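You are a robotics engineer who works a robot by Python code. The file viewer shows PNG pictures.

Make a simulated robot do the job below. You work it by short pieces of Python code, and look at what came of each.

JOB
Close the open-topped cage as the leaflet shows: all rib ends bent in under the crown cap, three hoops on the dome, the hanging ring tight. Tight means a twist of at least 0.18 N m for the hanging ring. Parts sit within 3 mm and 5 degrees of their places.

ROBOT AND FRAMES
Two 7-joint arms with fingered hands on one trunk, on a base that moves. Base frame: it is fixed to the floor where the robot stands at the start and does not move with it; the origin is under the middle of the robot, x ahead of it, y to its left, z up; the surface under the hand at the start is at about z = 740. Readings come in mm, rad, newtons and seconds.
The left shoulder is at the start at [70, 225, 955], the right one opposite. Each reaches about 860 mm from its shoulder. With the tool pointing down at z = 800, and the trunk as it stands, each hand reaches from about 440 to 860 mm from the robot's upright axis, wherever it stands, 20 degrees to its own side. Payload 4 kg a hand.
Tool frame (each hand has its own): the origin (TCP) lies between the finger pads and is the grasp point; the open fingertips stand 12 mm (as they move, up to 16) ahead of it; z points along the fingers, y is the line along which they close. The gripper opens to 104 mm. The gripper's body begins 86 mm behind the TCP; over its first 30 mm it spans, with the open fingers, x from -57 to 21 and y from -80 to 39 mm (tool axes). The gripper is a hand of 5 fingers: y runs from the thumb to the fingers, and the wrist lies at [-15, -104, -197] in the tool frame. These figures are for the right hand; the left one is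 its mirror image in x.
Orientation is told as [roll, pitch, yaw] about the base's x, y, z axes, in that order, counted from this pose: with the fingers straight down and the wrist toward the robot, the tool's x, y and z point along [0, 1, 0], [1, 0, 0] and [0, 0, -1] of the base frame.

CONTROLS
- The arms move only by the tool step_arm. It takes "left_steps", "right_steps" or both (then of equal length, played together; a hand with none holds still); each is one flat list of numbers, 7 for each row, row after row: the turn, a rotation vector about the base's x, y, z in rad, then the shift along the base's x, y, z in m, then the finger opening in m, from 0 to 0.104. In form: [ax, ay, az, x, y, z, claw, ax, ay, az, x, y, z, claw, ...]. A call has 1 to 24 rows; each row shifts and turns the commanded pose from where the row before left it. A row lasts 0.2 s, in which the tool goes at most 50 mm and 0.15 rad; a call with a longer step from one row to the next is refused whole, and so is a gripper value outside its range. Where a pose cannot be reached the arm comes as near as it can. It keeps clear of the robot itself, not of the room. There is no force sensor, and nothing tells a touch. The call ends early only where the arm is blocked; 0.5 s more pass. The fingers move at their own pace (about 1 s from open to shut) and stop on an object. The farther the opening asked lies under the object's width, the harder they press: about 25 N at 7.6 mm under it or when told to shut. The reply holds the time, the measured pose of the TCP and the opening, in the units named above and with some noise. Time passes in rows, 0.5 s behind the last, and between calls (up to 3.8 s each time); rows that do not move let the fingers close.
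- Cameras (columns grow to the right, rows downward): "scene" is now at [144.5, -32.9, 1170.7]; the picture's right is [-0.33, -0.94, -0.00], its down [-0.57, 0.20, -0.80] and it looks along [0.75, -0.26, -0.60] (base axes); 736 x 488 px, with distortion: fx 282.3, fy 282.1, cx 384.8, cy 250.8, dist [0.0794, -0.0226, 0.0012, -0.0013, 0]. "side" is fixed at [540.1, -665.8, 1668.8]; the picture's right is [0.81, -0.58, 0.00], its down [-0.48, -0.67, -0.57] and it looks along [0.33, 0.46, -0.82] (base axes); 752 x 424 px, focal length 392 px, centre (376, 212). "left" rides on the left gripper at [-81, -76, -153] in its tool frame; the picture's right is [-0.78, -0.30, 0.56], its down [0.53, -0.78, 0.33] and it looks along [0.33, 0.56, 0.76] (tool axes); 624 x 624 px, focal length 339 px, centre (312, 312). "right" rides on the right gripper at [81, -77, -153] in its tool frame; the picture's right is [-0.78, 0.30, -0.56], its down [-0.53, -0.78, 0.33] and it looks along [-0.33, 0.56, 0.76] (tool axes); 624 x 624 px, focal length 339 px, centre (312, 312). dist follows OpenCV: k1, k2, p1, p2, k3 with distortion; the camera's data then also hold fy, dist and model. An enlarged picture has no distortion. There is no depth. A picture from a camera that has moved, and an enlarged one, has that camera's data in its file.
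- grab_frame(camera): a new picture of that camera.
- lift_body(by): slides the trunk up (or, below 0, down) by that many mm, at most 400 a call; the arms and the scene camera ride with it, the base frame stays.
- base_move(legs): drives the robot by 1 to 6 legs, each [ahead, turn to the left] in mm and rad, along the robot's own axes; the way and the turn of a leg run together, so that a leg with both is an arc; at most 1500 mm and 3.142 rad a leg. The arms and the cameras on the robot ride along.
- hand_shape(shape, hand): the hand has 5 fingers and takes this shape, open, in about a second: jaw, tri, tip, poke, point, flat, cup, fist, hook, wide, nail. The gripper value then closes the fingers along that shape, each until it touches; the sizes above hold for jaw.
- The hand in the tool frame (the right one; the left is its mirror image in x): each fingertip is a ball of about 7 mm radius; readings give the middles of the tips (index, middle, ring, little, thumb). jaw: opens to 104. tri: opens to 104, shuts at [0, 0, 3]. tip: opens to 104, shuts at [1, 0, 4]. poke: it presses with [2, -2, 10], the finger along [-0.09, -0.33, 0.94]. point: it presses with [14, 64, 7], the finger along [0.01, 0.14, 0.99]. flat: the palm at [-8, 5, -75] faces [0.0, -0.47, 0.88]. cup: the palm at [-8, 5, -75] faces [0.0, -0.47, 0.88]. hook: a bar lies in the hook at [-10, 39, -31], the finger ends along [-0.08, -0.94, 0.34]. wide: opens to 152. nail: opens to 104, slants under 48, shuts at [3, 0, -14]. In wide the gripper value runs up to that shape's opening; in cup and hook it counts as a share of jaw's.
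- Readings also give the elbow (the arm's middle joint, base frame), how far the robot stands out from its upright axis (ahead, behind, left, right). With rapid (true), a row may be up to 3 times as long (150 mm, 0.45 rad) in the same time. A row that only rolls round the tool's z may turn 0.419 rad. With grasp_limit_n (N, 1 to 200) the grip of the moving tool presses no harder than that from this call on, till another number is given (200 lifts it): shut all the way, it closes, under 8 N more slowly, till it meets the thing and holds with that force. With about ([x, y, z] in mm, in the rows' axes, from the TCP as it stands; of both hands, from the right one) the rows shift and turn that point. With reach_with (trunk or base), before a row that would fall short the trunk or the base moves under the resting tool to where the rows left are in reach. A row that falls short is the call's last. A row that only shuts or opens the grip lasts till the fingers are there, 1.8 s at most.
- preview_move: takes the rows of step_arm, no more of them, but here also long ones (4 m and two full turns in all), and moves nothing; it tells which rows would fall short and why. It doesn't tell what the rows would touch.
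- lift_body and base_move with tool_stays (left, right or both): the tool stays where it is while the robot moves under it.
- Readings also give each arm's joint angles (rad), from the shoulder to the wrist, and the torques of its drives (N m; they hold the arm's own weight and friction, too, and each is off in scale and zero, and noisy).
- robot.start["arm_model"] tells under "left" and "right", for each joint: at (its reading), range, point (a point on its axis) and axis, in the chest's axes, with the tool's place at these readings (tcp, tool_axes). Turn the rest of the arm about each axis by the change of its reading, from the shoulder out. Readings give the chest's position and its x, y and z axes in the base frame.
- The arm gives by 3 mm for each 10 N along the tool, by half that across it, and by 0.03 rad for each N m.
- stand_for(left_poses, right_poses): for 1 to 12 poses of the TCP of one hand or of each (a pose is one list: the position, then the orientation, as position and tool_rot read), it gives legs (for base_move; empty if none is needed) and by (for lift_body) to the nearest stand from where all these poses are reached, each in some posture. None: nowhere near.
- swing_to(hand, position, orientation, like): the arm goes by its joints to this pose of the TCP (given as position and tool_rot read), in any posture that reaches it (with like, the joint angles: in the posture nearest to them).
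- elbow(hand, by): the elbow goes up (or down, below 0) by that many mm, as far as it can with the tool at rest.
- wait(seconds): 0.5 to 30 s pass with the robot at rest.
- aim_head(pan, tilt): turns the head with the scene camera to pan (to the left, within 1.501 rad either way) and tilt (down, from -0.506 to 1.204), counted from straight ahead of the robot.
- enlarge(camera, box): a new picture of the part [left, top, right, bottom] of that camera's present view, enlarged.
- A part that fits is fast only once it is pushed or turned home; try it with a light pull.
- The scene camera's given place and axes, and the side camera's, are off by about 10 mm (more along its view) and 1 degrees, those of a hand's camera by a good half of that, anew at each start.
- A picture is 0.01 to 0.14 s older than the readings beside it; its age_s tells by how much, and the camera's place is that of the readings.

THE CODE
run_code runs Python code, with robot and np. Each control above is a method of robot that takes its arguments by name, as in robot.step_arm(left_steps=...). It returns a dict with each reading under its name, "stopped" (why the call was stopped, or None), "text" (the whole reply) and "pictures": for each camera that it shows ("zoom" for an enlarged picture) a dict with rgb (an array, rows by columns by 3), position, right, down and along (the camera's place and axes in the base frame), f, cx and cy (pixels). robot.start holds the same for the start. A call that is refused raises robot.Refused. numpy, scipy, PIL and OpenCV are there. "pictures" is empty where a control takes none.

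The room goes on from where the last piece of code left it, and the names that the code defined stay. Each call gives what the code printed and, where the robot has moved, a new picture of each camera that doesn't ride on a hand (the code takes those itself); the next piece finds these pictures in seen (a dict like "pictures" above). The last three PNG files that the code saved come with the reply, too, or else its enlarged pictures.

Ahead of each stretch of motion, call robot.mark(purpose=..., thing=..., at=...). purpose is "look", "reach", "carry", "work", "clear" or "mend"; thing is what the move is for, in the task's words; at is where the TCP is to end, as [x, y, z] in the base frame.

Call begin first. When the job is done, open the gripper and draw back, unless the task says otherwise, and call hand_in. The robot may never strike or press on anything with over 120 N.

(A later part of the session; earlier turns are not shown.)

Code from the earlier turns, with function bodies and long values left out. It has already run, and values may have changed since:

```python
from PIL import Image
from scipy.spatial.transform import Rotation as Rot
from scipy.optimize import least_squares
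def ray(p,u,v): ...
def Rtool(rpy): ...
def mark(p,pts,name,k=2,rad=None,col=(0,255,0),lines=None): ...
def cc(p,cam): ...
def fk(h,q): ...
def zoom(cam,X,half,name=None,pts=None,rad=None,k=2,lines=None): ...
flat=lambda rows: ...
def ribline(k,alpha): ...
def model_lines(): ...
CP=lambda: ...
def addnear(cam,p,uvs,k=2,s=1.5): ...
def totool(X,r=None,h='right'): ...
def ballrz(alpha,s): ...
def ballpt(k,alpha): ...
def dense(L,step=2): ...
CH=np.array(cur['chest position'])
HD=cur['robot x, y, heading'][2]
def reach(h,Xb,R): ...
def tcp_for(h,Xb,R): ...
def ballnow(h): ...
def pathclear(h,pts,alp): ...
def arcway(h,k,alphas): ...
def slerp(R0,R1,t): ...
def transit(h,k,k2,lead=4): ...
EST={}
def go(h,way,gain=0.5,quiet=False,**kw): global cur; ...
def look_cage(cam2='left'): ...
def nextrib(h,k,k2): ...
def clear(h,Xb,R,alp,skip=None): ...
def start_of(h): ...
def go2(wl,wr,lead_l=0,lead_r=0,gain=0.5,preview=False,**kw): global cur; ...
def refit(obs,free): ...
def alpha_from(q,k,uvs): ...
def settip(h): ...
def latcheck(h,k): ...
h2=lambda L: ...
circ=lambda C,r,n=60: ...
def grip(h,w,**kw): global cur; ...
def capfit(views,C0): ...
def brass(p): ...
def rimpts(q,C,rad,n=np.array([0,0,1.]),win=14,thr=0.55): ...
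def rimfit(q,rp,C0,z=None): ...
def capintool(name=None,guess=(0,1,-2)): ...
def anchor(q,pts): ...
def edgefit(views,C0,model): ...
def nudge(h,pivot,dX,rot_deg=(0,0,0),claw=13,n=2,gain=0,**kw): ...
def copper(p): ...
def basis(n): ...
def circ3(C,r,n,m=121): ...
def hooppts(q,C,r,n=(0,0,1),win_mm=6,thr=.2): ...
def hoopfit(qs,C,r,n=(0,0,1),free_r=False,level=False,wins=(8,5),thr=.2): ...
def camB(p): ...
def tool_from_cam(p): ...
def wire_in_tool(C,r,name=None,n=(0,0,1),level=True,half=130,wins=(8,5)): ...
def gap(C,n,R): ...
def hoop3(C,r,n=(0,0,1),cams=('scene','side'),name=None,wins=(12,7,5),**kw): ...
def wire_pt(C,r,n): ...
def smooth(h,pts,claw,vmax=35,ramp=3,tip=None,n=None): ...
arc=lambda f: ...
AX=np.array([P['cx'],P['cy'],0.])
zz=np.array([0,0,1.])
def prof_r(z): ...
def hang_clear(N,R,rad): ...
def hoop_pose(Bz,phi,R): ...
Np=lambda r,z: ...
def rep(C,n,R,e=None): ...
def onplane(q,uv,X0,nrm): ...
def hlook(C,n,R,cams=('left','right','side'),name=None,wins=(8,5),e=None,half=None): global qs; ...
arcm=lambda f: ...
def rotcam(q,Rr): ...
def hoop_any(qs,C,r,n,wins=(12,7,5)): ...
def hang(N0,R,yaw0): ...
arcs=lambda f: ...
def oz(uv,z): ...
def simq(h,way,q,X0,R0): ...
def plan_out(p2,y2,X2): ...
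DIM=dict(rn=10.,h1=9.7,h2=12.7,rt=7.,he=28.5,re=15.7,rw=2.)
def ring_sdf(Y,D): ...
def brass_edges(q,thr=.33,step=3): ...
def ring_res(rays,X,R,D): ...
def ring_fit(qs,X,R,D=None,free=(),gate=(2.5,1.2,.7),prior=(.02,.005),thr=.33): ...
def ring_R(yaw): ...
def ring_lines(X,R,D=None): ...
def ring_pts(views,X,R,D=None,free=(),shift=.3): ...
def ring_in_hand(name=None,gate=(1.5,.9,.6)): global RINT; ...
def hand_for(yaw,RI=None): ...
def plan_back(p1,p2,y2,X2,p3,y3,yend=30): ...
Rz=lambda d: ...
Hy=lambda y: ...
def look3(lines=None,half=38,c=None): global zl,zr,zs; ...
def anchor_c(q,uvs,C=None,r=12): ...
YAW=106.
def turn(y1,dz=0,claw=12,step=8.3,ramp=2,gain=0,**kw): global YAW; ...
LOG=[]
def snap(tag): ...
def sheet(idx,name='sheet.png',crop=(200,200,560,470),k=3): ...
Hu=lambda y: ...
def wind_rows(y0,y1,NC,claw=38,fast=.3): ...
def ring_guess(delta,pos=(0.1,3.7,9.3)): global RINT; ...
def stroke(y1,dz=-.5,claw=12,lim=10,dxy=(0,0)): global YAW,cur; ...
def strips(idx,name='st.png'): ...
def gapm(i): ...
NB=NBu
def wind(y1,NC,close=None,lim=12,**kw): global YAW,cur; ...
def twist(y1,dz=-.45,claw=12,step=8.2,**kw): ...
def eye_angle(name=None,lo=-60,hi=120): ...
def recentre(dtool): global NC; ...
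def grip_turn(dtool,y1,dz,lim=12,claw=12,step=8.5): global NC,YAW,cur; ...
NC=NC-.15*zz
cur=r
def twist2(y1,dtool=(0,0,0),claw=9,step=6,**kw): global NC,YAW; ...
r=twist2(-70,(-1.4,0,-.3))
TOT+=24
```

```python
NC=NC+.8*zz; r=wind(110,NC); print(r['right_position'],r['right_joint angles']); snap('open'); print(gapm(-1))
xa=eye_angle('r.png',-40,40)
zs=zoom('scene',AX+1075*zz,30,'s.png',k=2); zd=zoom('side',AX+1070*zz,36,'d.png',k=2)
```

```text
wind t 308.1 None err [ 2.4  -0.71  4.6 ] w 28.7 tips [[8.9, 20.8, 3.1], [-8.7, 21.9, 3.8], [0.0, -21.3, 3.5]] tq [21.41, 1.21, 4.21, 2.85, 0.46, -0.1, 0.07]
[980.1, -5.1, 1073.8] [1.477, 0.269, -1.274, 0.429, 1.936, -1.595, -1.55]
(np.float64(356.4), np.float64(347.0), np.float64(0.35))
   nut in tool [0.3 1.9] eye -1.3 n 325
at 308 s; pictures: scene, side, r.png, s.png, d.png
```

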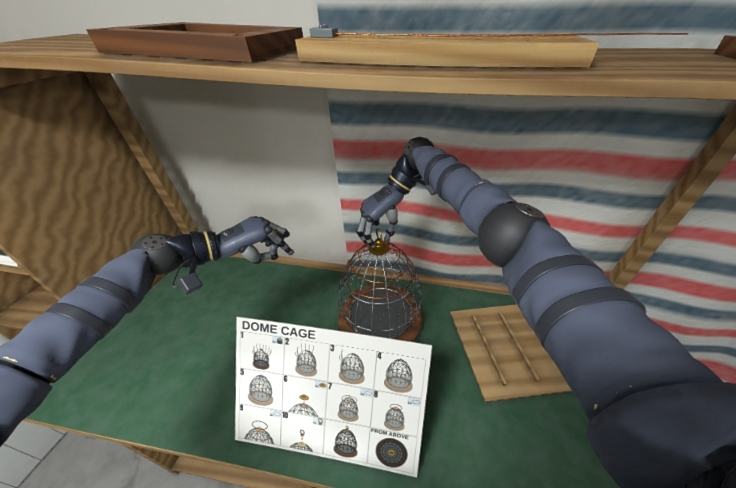

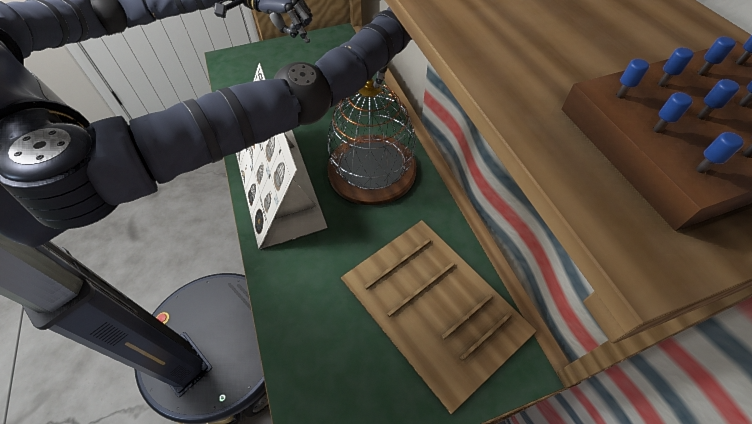

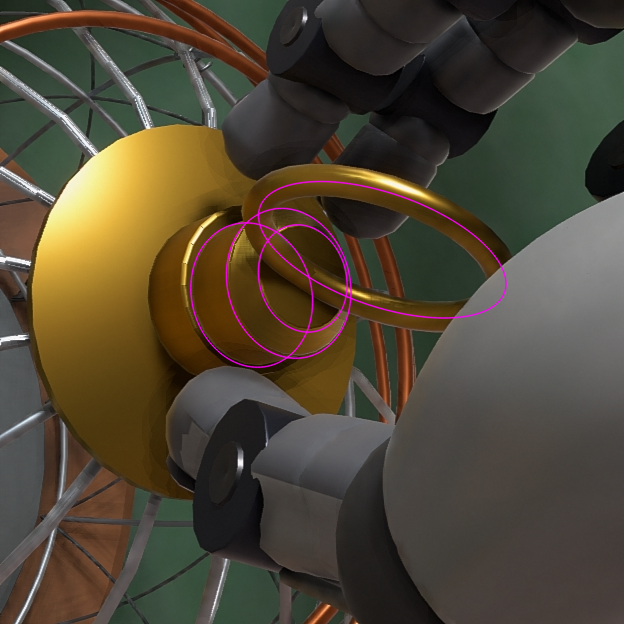

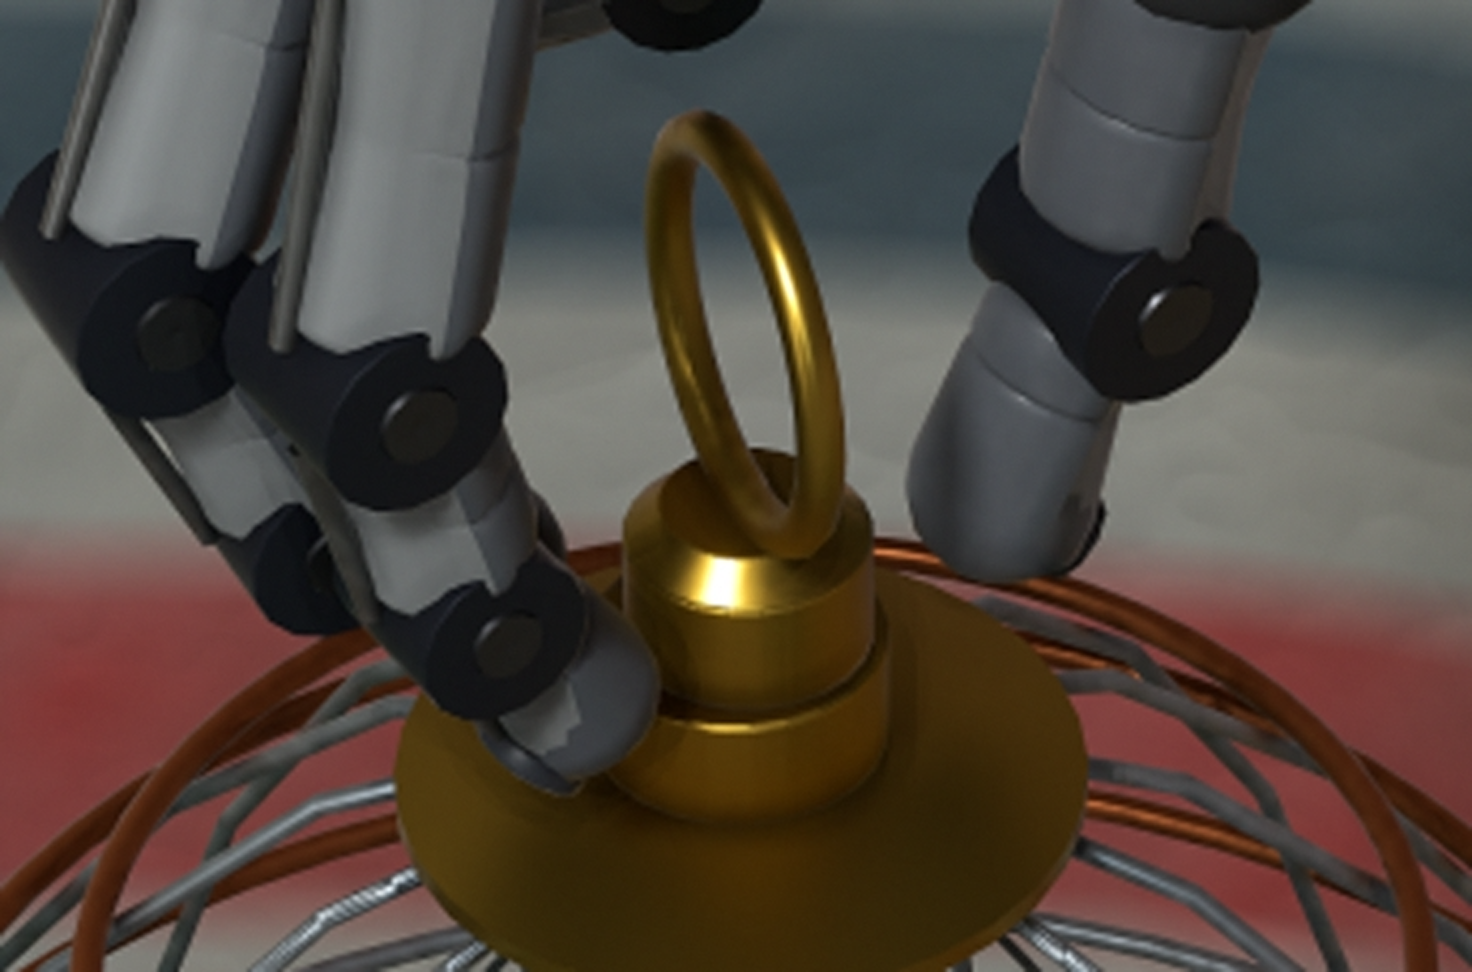

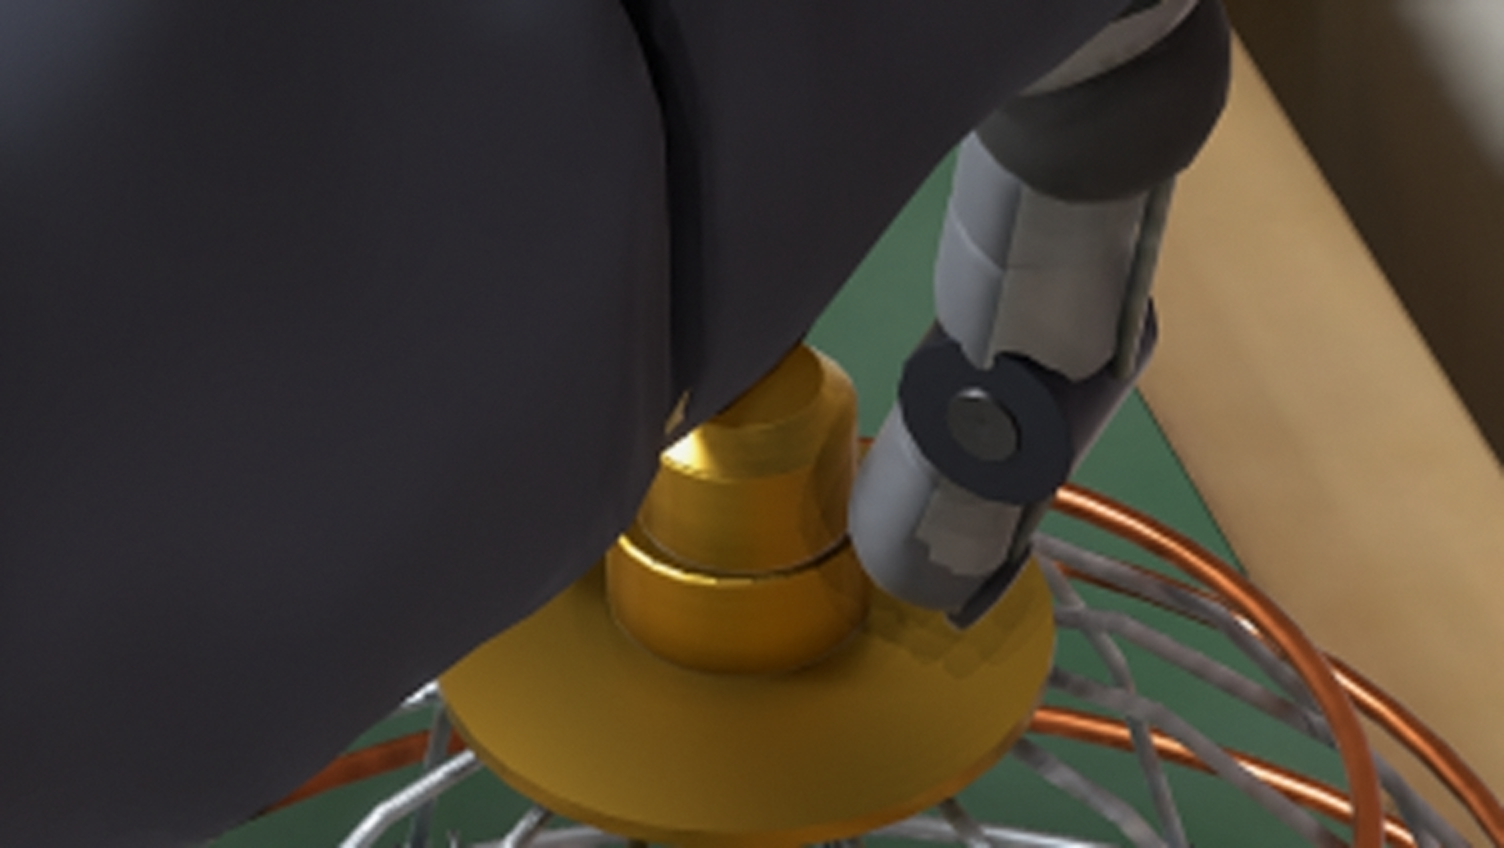

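```python
r=grip_turn((0,-.4,0),65,0,lim=22,claw=9,step=7); TOT+=45; snap(str(TOT))
xb=eye_angle('r.png',-20,70); print('lag',xb[2]-xa[2])
if xb[2]-xa[2]<12:
    xa=xb; r=twist2(25,step=7); TOT+=40; snap(str(TOT)); xb=eye_angle('r.png',-20,70); print('lag',xb[2]-xa[2])
sheet([-1]); Image.fromarray(np.vstack([LOG[-2][2]['rgb'],LOG[-1][2]['rgb']])).save('s.png')
```

```text
stroke t 311.2 None at [977.2, -3.5, 1071.8] [ 0.2 -0.5 64.9] w 13.4 tips [[7.8, 12.1, 4.5], [-8.9, 15.5, 4.9], [-2.1, -12.7, 2.3]] 
   q [1.45, 0.642, -1.428, 1.203, 1.73, -1.002, -0.457] tq [20.78, 3.31, 8.35, -0.26, -0.5, 0.58, 0.04]
   nut in tool [-1.7  2.6] eye 14.1 n 293
lag 15.354104342828169
at 311 s; pictures: scene, side, r.png, sheet.png, s.png
```

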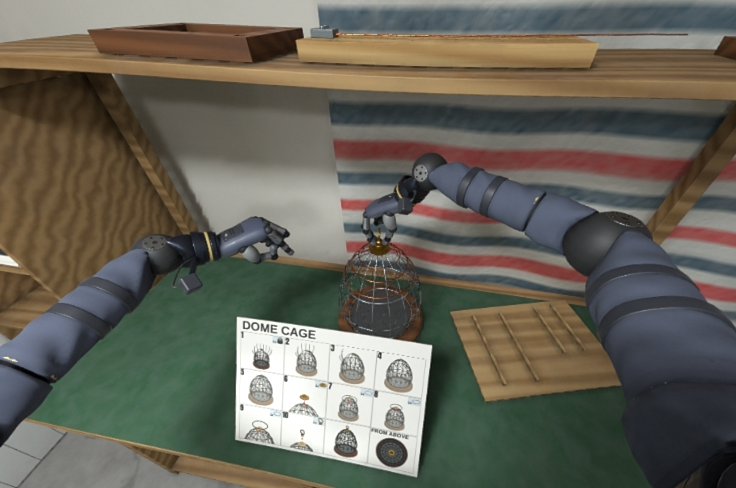

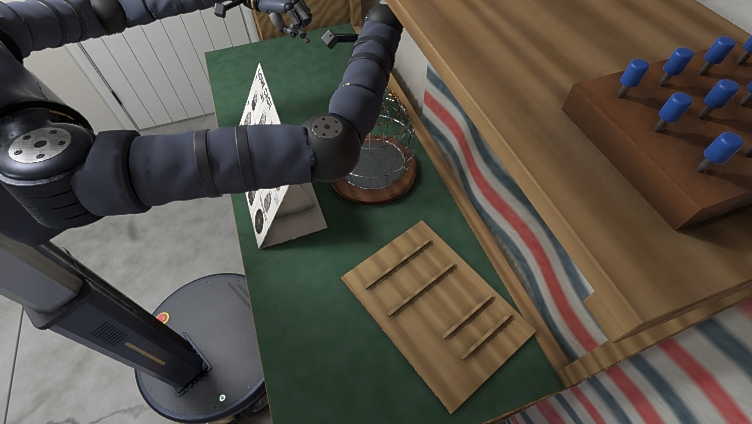

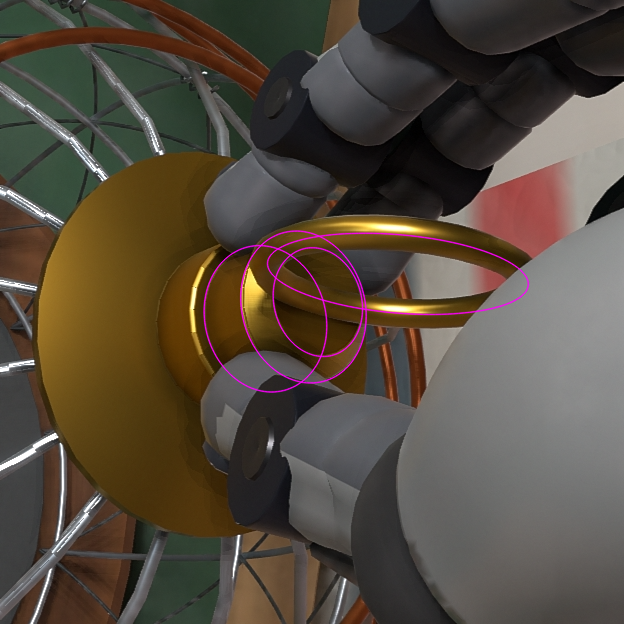

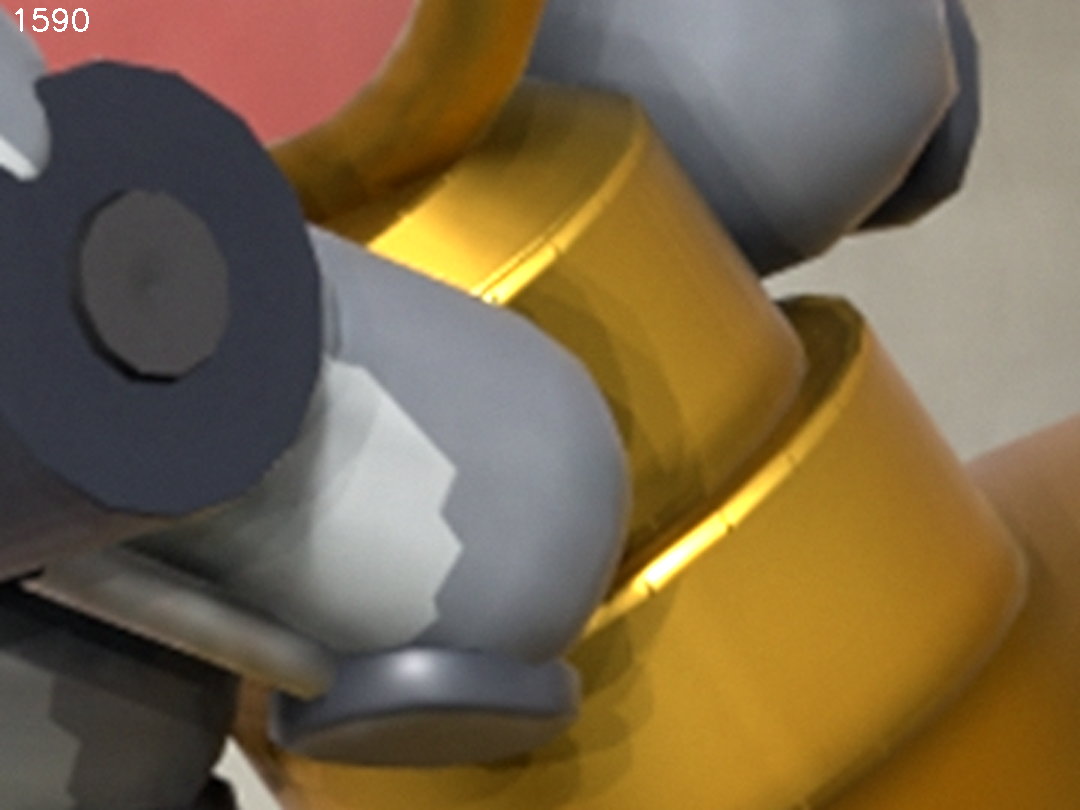

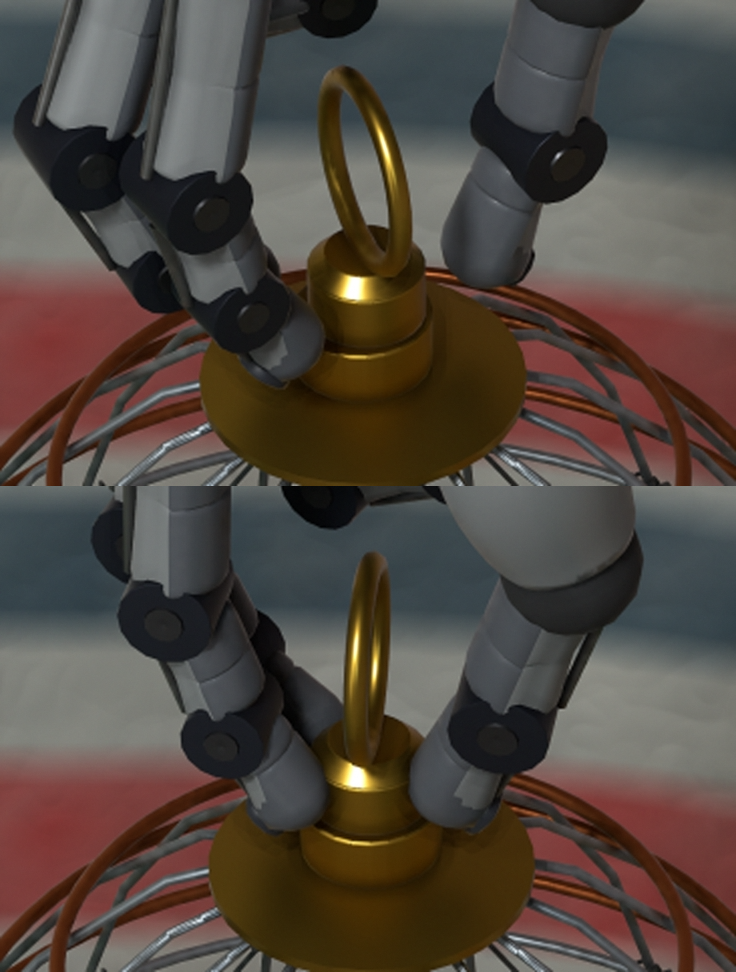

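```python
def cage_az():
    """cage turn from the near ribs in the left camera, against the model"""
    z=zoom('left',AX+960*zz,110); q=cc(z,'left'); return q
qa=cage_az(); xa=xb
r=twist2(45,step=5); TOT+=20; snap(str(TOT)); xb=eye_angle('r.png',-20,70); print('lag',xb[2]-xa[2],'eye yaw',45+xb[2])
qb=cage_az(); mark(qb,None,'l.png',k=1,lines=model_lines()); Image.fromarray(np.vstack([LOG[-2][2]['rgb'],LOG[-1][2]['rgb']])).save('s.png')
```

```text
right t 312.7 stop None rows 5 at [ 977.1   -1.9 1071.6] [-0.2 -0.2 44.6] err [1.62 2.07 2.4 ] [ 0.04 -0.28 -0.37] w 14.0 elb [ 702. -316. 1278.]
  tips [[9.6, 12.0, 2.7], [-8.5, 15.2, 3.7]] [3.7, -11.9, 1.9] tq [20.85, 3.84, 8.86, -0.51, -0.9, 0.15, 0.03]
   nut in tool [-1.2  2. ] eye 27.2 n 294
lag 13.176627147441334 eye yaw 72.23632656009798
at 313 s; pictures: scene, side, r.png, l.png, s.png
```

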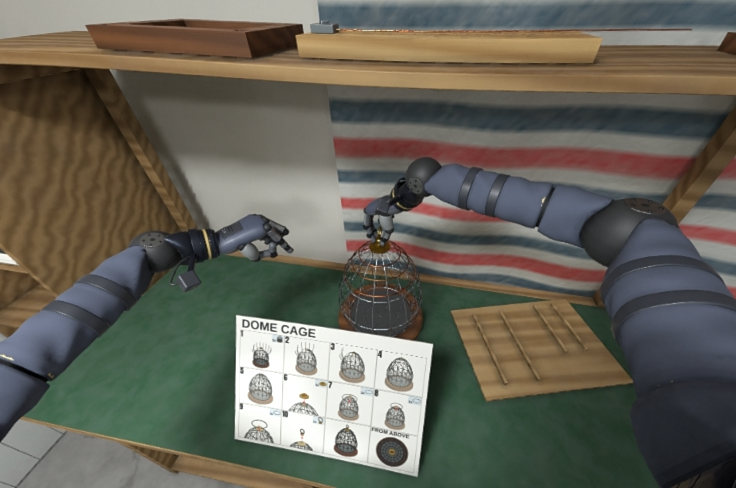

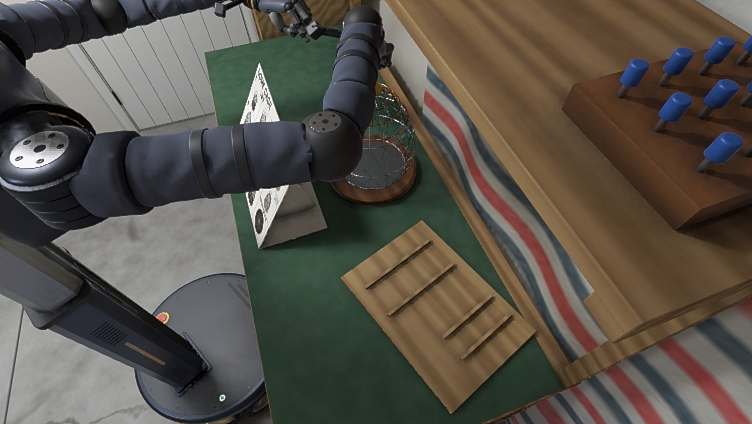

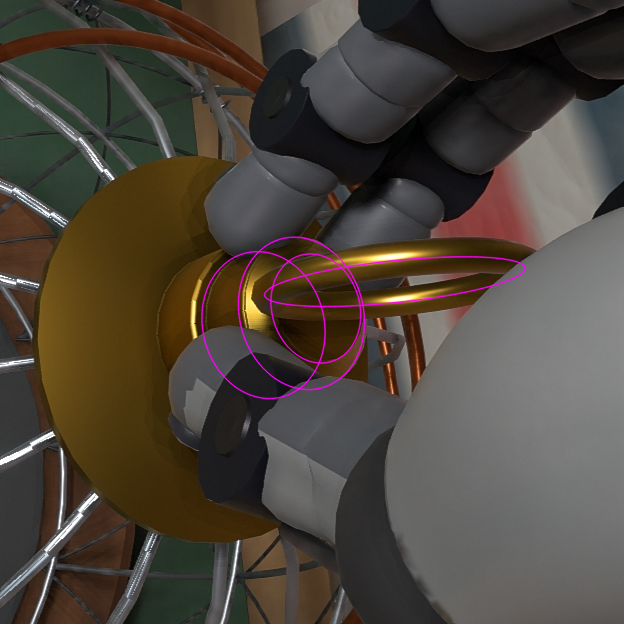

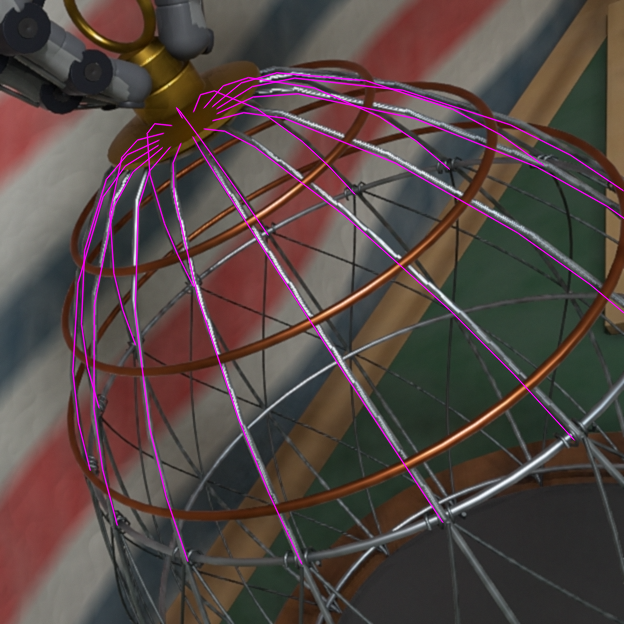

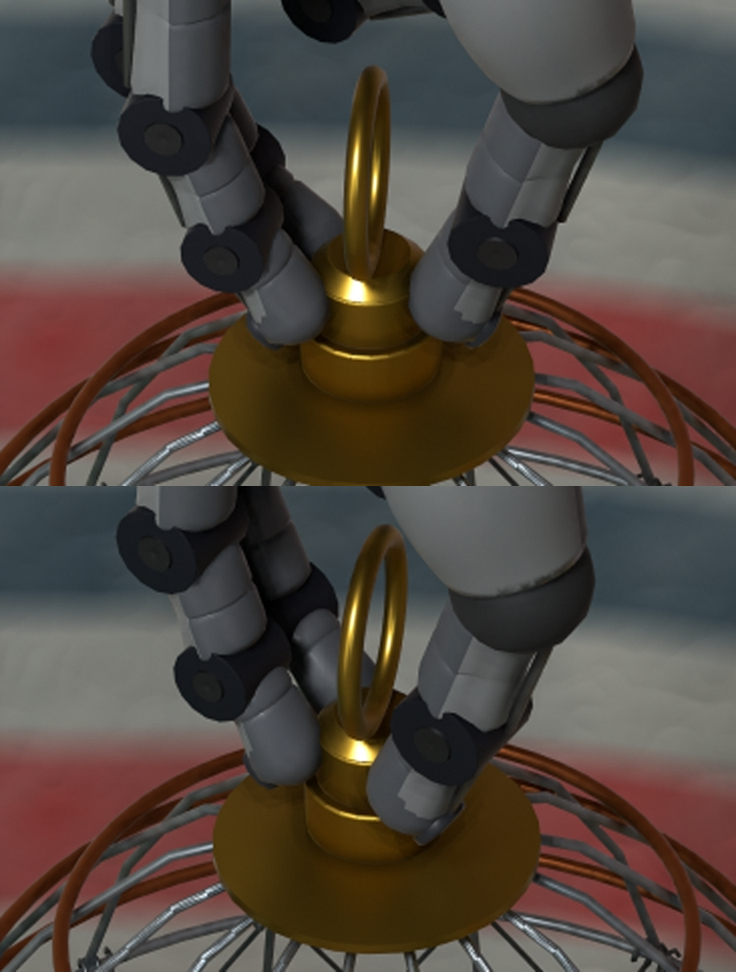

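```python
def sample(n=8):
    global cur
    rs_=[robot.wait(seconds=.5) for i in range(n)]; cur=rs_[-1]
    o={k:np.array([x[k] for x in rs_]) for k in ['right_joint torques','right_joint angles','right_position','right_tool_rot','left_joint torques','left_joint angles','left_position']}
    print('tq',o['right_joint torques'].mean(0).round(3),'sd',o['right_joint torques'].std(0).round(3),'pos',o['right_position'].mean(0),'rot',np.degrees(o['right_tool_rot'].mean(0))); return o
np.set_printoptions(precision=3,suppress=True)
A=sample(6); print(A['right_joint torques'][:,4:])
robot.mark(purpose='work',thing='hanging ring',at=[float(a) for a in start_of('right')[0]])
r=robot.step_arm(right_steps=[0,0,0,0,0,0,.030]); cur=r
B=sample(6); snap('rel'); xb=eye_angle('r.png',-20,70); print('eye yaw',45+xb[2])
```

```text
tq [20.523  3.607  9.052 -0.88  -0.963  0.047 -0.075] sd [0.234 0.368 0.11  0.346 0.114 0.048 0.068] pos [ 977.033   -2.133 1071.567] rot [-0.086 -0.325 44.5  ]
[[-0.98  0.08  0.01]
 [-1.04  0.04 -0.01]
 [-1.03  0.07 -0.09]
 [-0.89  0.04 -0.06]
 [-0.75 -0.05 -0.1 ]
 [-1.09  0.1  -0.2 ]]
tq [18.927  0.69   8.698  0.705 -0.297  0.552  0.048] sd [0.12  0.186 0.15  0.108 0.024 0.016 0.016] pos [ 976.8     -4.767 1073.   ] rot [-0.115 -0.057 44.462]
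   nut in tool [1.4 2.9] eye 29.2 n 298
eye yaw 74.19402205727226
at 320 s; pictures: scene, side, r.png
```

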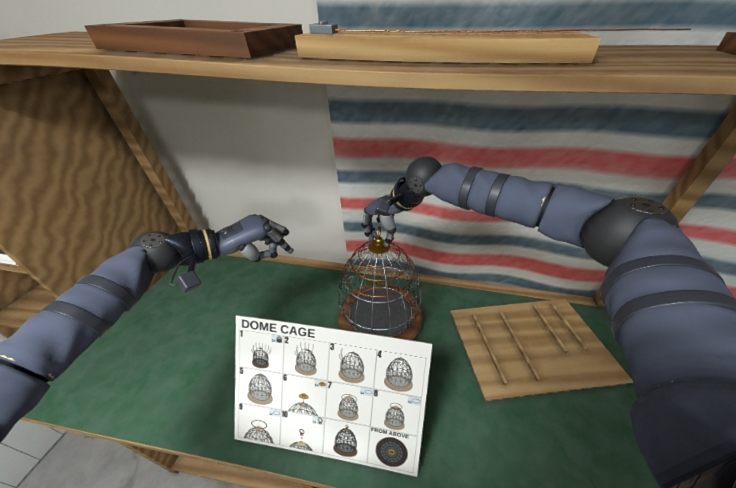

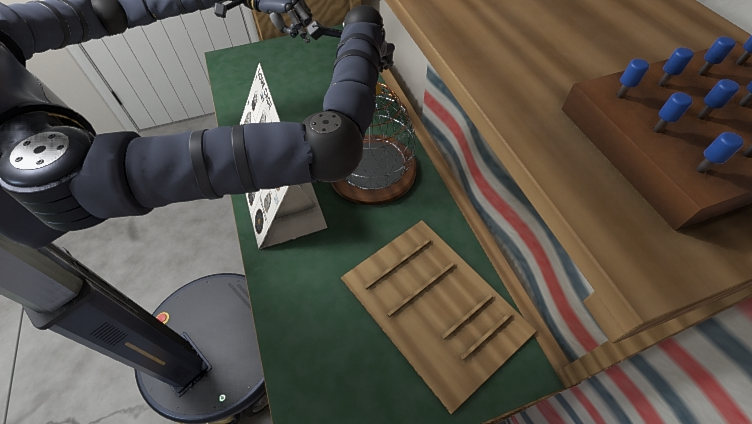

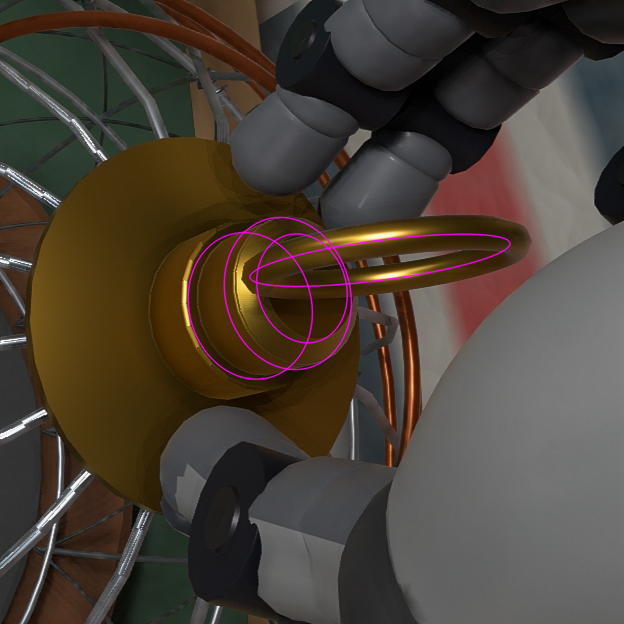

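```python
def jac(h,q,Xp):
    Rc=Rot.from_euler('z',HD).as_matrix(); p,R,pts,axs=fk(h,q); pts=pts@Rc.T+CH; axs=axs@Rc.T; p=Rc@p+CH
    return np.c_[np.cross(axs,(Xp-pts))/1000,axs],p
SG=np.array([.25,.25,.2,.15,.04,.03,.02])
def wrench(dt,q,Xp,h='right',tilt_sd=.1):
    J,p=jac(h,q,Xp); Aa=np.vstack([J/SG[:,None],np.diag([0,0,0,1/tilt_sd,1/tilt_sd,0])[3:5]]); b=np.r_[dt/SG,0,0]
    w=np.linalg.lstsq(Aa,b,rcond=None)[0]; cov=np.linalg.inv(Aa.T@Aa)
    print('F',w[:3].round(1),'M',w[3:].round(3),'sd Mz',np.sqrt(cov[5,5]).round(3),'resid',(dt-J@w).round(2)); return w
q=B['right_joint angles'].mean(0); J,p=jac('right',q,AX); print(p)
Xp=p+Hu(45)@np.array([1.,1.5,3.])
for t in A['right_joint torques']: wrench(t-B['right_joint torques'].mean(0),q,Xp)
wrench(A['right_joint torques'].mean(0)-B['right_joint torques'].mean(0),q,Xp); print(jac('right',q,Xp)[0])
```

```text
[ 976.409   -4.87  1076.512]
F [ 0.1 -4.7  2.9] M [-0.06  -0.05  -0.181] sd Mz 0.052 resid [ 0.14 -0.04 -0.12  0.09 -0.02 -0.    0.  ]
F [ 0.1 -5.1  3. ] M [-0.068 -0.06  -0.178] sd Mz 0.052 resid [ 0.05 -0.03 -0.03  0.11 -0.02 -0.    0.  ]
F [ 0.7 -5.5  3. ] M [ 0.024  0.024 -0.019] sd Mz 0.052 resid [ 0.09  0.   -0.1  -0.05  0.01  0.   -0.  ]
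F [-0.4 -4.5  3.1] M [-0.106 -0.032 -0.085] sd Mz 0.052 resid [ 0.18 -0.22 -0.1   0.04 -0.02 -0.01  0.  ]
F [-0.6 -4.9  3.1] M [-0.024  0.08   0.047] sd Mz 0.052 resid [ 0.02 -0.28  0.07 -0.2   0.01 -0.01 -0.  ]
F [ 1.8 -5.6  2.4] M [0.068 0.125 0.158] sd Mz 0.052 resid [-0.33 -0.14  0.37 -0.27  0.03 -0.01 -0.01]
F [ 0.3 -5.1  2.9] M [-0.028  0.015 -0.043] sd Mz 0.052 resid [ 0.03 -0.12  0.02 -0.04 -0.   -0.   -0.  ]
[[ 0.212  0.042  0.6    0.196 -0.981  0.   ]
 [ 0.176 -0.582 -0.002 -0.027 -0.006 -1.   ]
 [ 0.106  0.178  0.426  0.882 -0.472 -0.021]
 [-0.315  0.282  0.006  0.03   0.01   1.   ]
 [-0.153  0.125  0.004  0.632  0.774 -0.027]
 [ 0.118  0.16   0.107  0.773 -0.628  0.086]
 [-0.016  0.035  0.01   0.432  0.422 -0.797]]
at 320 s; pictures: none, as the robot has not moved
```

```python
np.set_printoptions(precision=2,suppress=True)
EST['right']=(B['right_position'].mean(0),Rtool(B['right_tool_rot'].mean(0))); X0,R0=start_of('right')
AXa=np.array([979,-3.2,0]); PJ=np.array([-13.8,0,0]); YAW=56.
Xh=AXa+1114*zz-Hu(YAW)@np.array([-8,0,0])
robot.mark(purpose='reach',thing='hanging ring',at=[float(a) for a in AXa+1092*zz-Hu(YAW)@PJ])
r=go('right',[(X0+8*zz,Hu(46),45,9),(X0+24*zz,Hu(51),65,17),(Xh,Hu(YAW),85,20)],gain=.3)
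r=robot.hand_shape(shape='jaw',hand='right'); cur=r; print(r['right_fingertips'],r['right_position'],np.degrees(r['right_tool_rot']))
def ring_tool(guess,delta,name=None):
    """upright ring of known height: its axis in the tool frame and the eye's angle"""
    z=zoom('right',AXa+1088*zz,40); Xt,Rt=tool_from_cam(z); q=cc(z,'right'); zt=np.mean([Xt[2],cur['right_position'][2]])-1062.3
    uv,_=brass_edges(q); d=np.array([ray(q,*u)[1] for u in uv]); o=np.array(q['position'],float); t=np.linspace(0,2*np.pi,160,endpoint=False)
    def pose(x): return Xt+Rt@[x[0],x[1],zt],Rt@Hu(0).T@ring_R(x[2])
    def res(x):
        X,R=pose(x); Cc=X+R[:,2]*DIM['he']+DIM['re']*(np.cos(t)[:,None]*R[:,0]+np.sin(t)[:,None]*R[:,2])-o
        return np.sqrt(np.maximum((Cc**2).sum(1)[None]-(d@Cc.T)**2,0)).min(1)-DIM['rw']
    cand=sorted([(-np.exp(-(res([a,b,c])/.5)**2).sum(),[a,b,c]) for c in delta+np.arange(-12,13,3.) for a in guess[0]+np.arange(-3,4) for b in guess[1]+np.arange(-3,4)],key=lambda t:t[0])
    x=np.array(cand[0][1],float); xs=x.copy()
    for g in (1.,.6):
        k=np.abs(res(x))<g; x=least_squares(lambda x:np.r_[res(x)[k],(x-xs)[:2]*.3],x,loss='soft_l1',f_scale=.15).x
    print('   axis in tool',x[:2].round(1),'z',round(zt,1),'eye',round(x[2],1),'n',int(k.sum()))
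    if name: mark(q,Xt+np.array(cur['right_fingertips'])@Rt.T,name,k=2,rad=7,lines=ring_lines(*pose(x)))
    return x
xh=ring_tool((-8,2),18,'r.png')
```

```text
right t 321.4 stop None rows 3 at [ 971.6    0.6 1113.6] [-0.2 -0.1 56.1] err [-0.77 -0.67 -0.4 ] [-0.05 -0.17  0.15] w 82.8 elb [ 703. -310. 1284.]
[[6.2, 58.4, 2.8], [-11.0, 58.5, 3.5], [-27.8, 50.8, 1.6], [-42.6, 47.0, -14.3], [-0.1, -58.3, 1.9]] [972.0, 0.5, 1113.3] [-0.11 -0.11 56.15]
   axis in tool [-8.2  2.3] z 50.8 eye 17.5 n 289
at 322 s; pictures: scene, side, r.png
```

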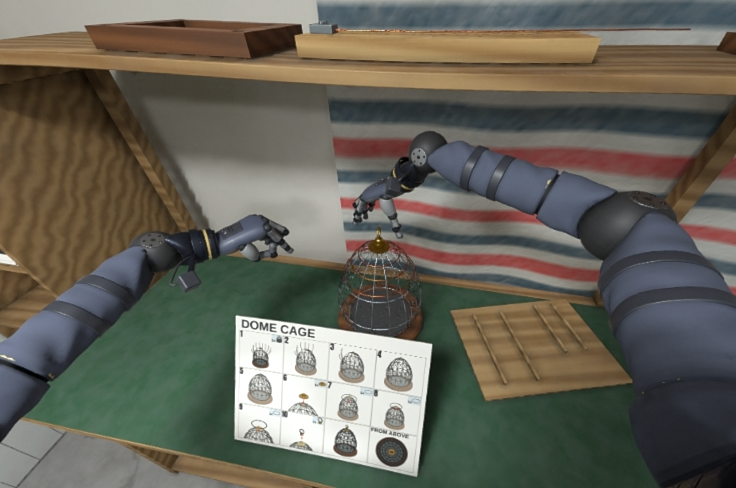

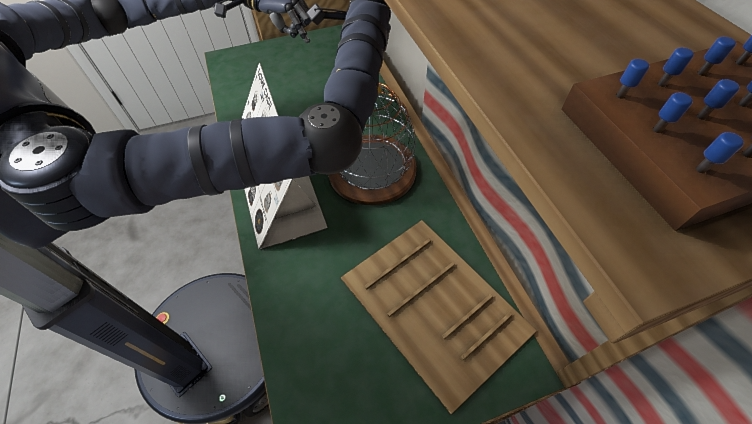

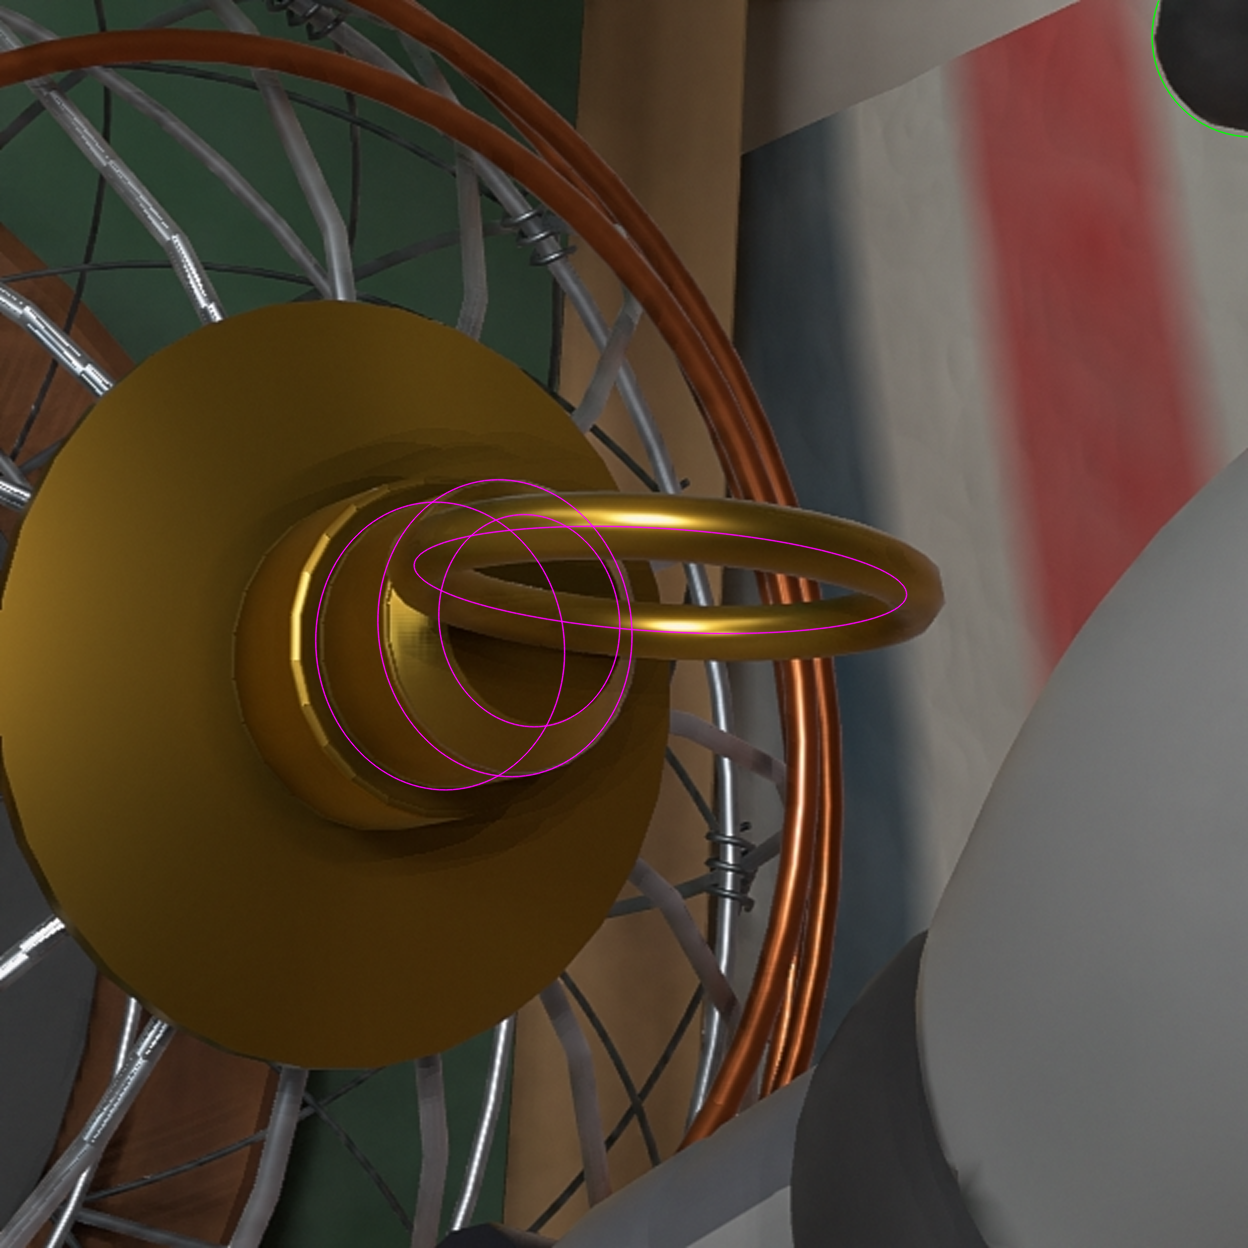

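```python
import inspect
x=ring_tool((-8.2,2.3),17.5,'a.png')
z=zoom('left',AXa+1095*zz,60,'b.png',k=1)
p=robot.grab_frame(camera='right')['pictures']['right']; Image.fromarray(p['rgb']).save('c.png')
print(cur['right_position'],cur['right_tool_rot'],cur['right_fingertips'],cur['right_joint angles'],SG)
print(Hu(56))
```

```text
axis in tool [-8.1  2.3] z 50.8 eye 17.5 n 284
[972.0, 0.5, 1113.3] [-0.002, -0.002, 0.98] [[6.2, 58.4, 2.8], [-11.0, 58.5, 3.5], [-27.8, 50.8, 1.6], [-42.6, 47.0, -14.3], [-0.1, -58.3, 1.9]] [1.567, 0.667, -1.489, 1.309, 1.646, -1.007, -0.166] [0.25 0.25 0.2  0.15 0.04 0.03 0.02]
[[-0.83  0.56  0.  ]
 [ 0.56  0.83  0.  ]
 [ 0.    0.   -1.  ]]
at 322 s; pictures: a.png, b.png, c.png
```

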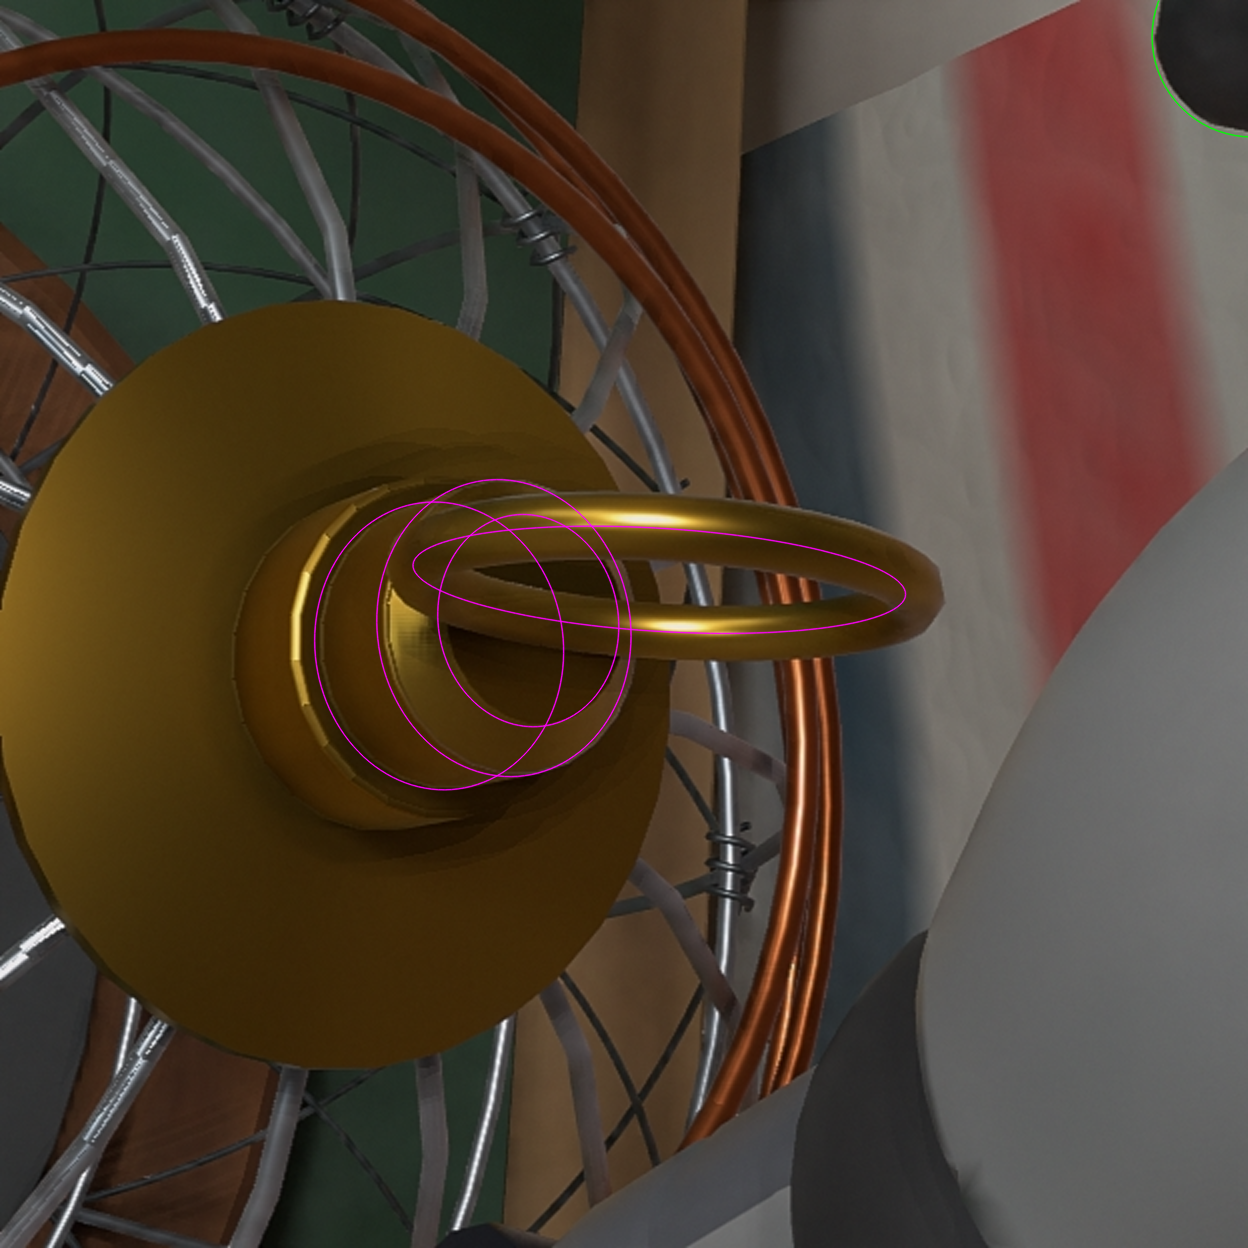

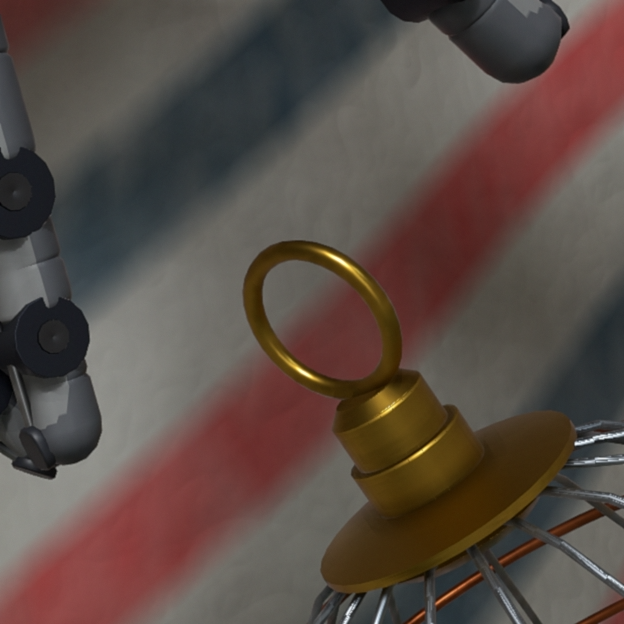

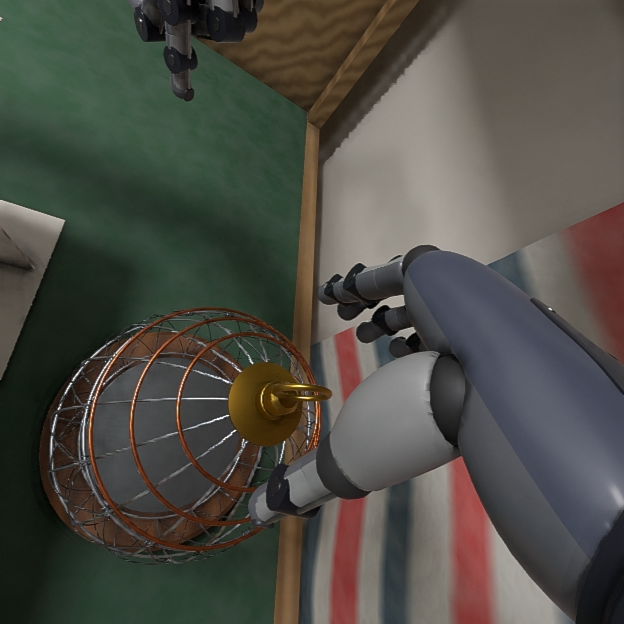

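```python
RA=np.array([978.9,-3.7,1092.5]); NB=PJ.copy()
R1=Hu(53); X1=RA-R1@PJ
EST['right']=(np.array([972.0,0.5,1113.3]),Hu(56))
robot.mark(purpose='reach',thing='hanging ring',at=[float(a) for a in X1])
X0=EST['right'][0]
way=[(X0+(X1-X0)*t,Hu(56-3*t),c,50) for t,c in zip([.15,.45,.75,.93,1,1],[85,65,45,30,23,23])]
r=go('right',way,gain=0,grasp_limit_n=22); YAW=53
print(r['right_fingertips'])
B=sample(5)
x=ring_tool((-13.8,2.3),20.5,'a.png')
z=zoom('left',AXa+1095*zz,45,'b.png',k=1)
```

```text
right t 324.0 stop None rows 6 at [ 969.3    5.6 1092.1] [-0.1  0.1 53.2] err [ 1.42  0.99 -0.4 ] [-0.11 -0.06  0.17] w 24.0 elb [ 703. -312. 1275.]
[[6.2, 15.3, 2.7], [-11.7, 17.8, 2.9], [-28.3, 18.7, 1.2], [-42.9, 21.1, -11.8], [0.0, -16.9, 2.2]]
tq [19.23  0.78  8.61  0.83 -0.16  0.57  0.03] sd [0.11 0.14 0.11 0.12 0.01 0.02 0.02] pos [ 969.3    5.6 1092.1] rot [-0.11  0.06 53.26]
   axis in tool [-12.8   0.3] z 30.6 eye 20.3 n 275
at 327 s; pictures: scene, side, a.png, b.png
```

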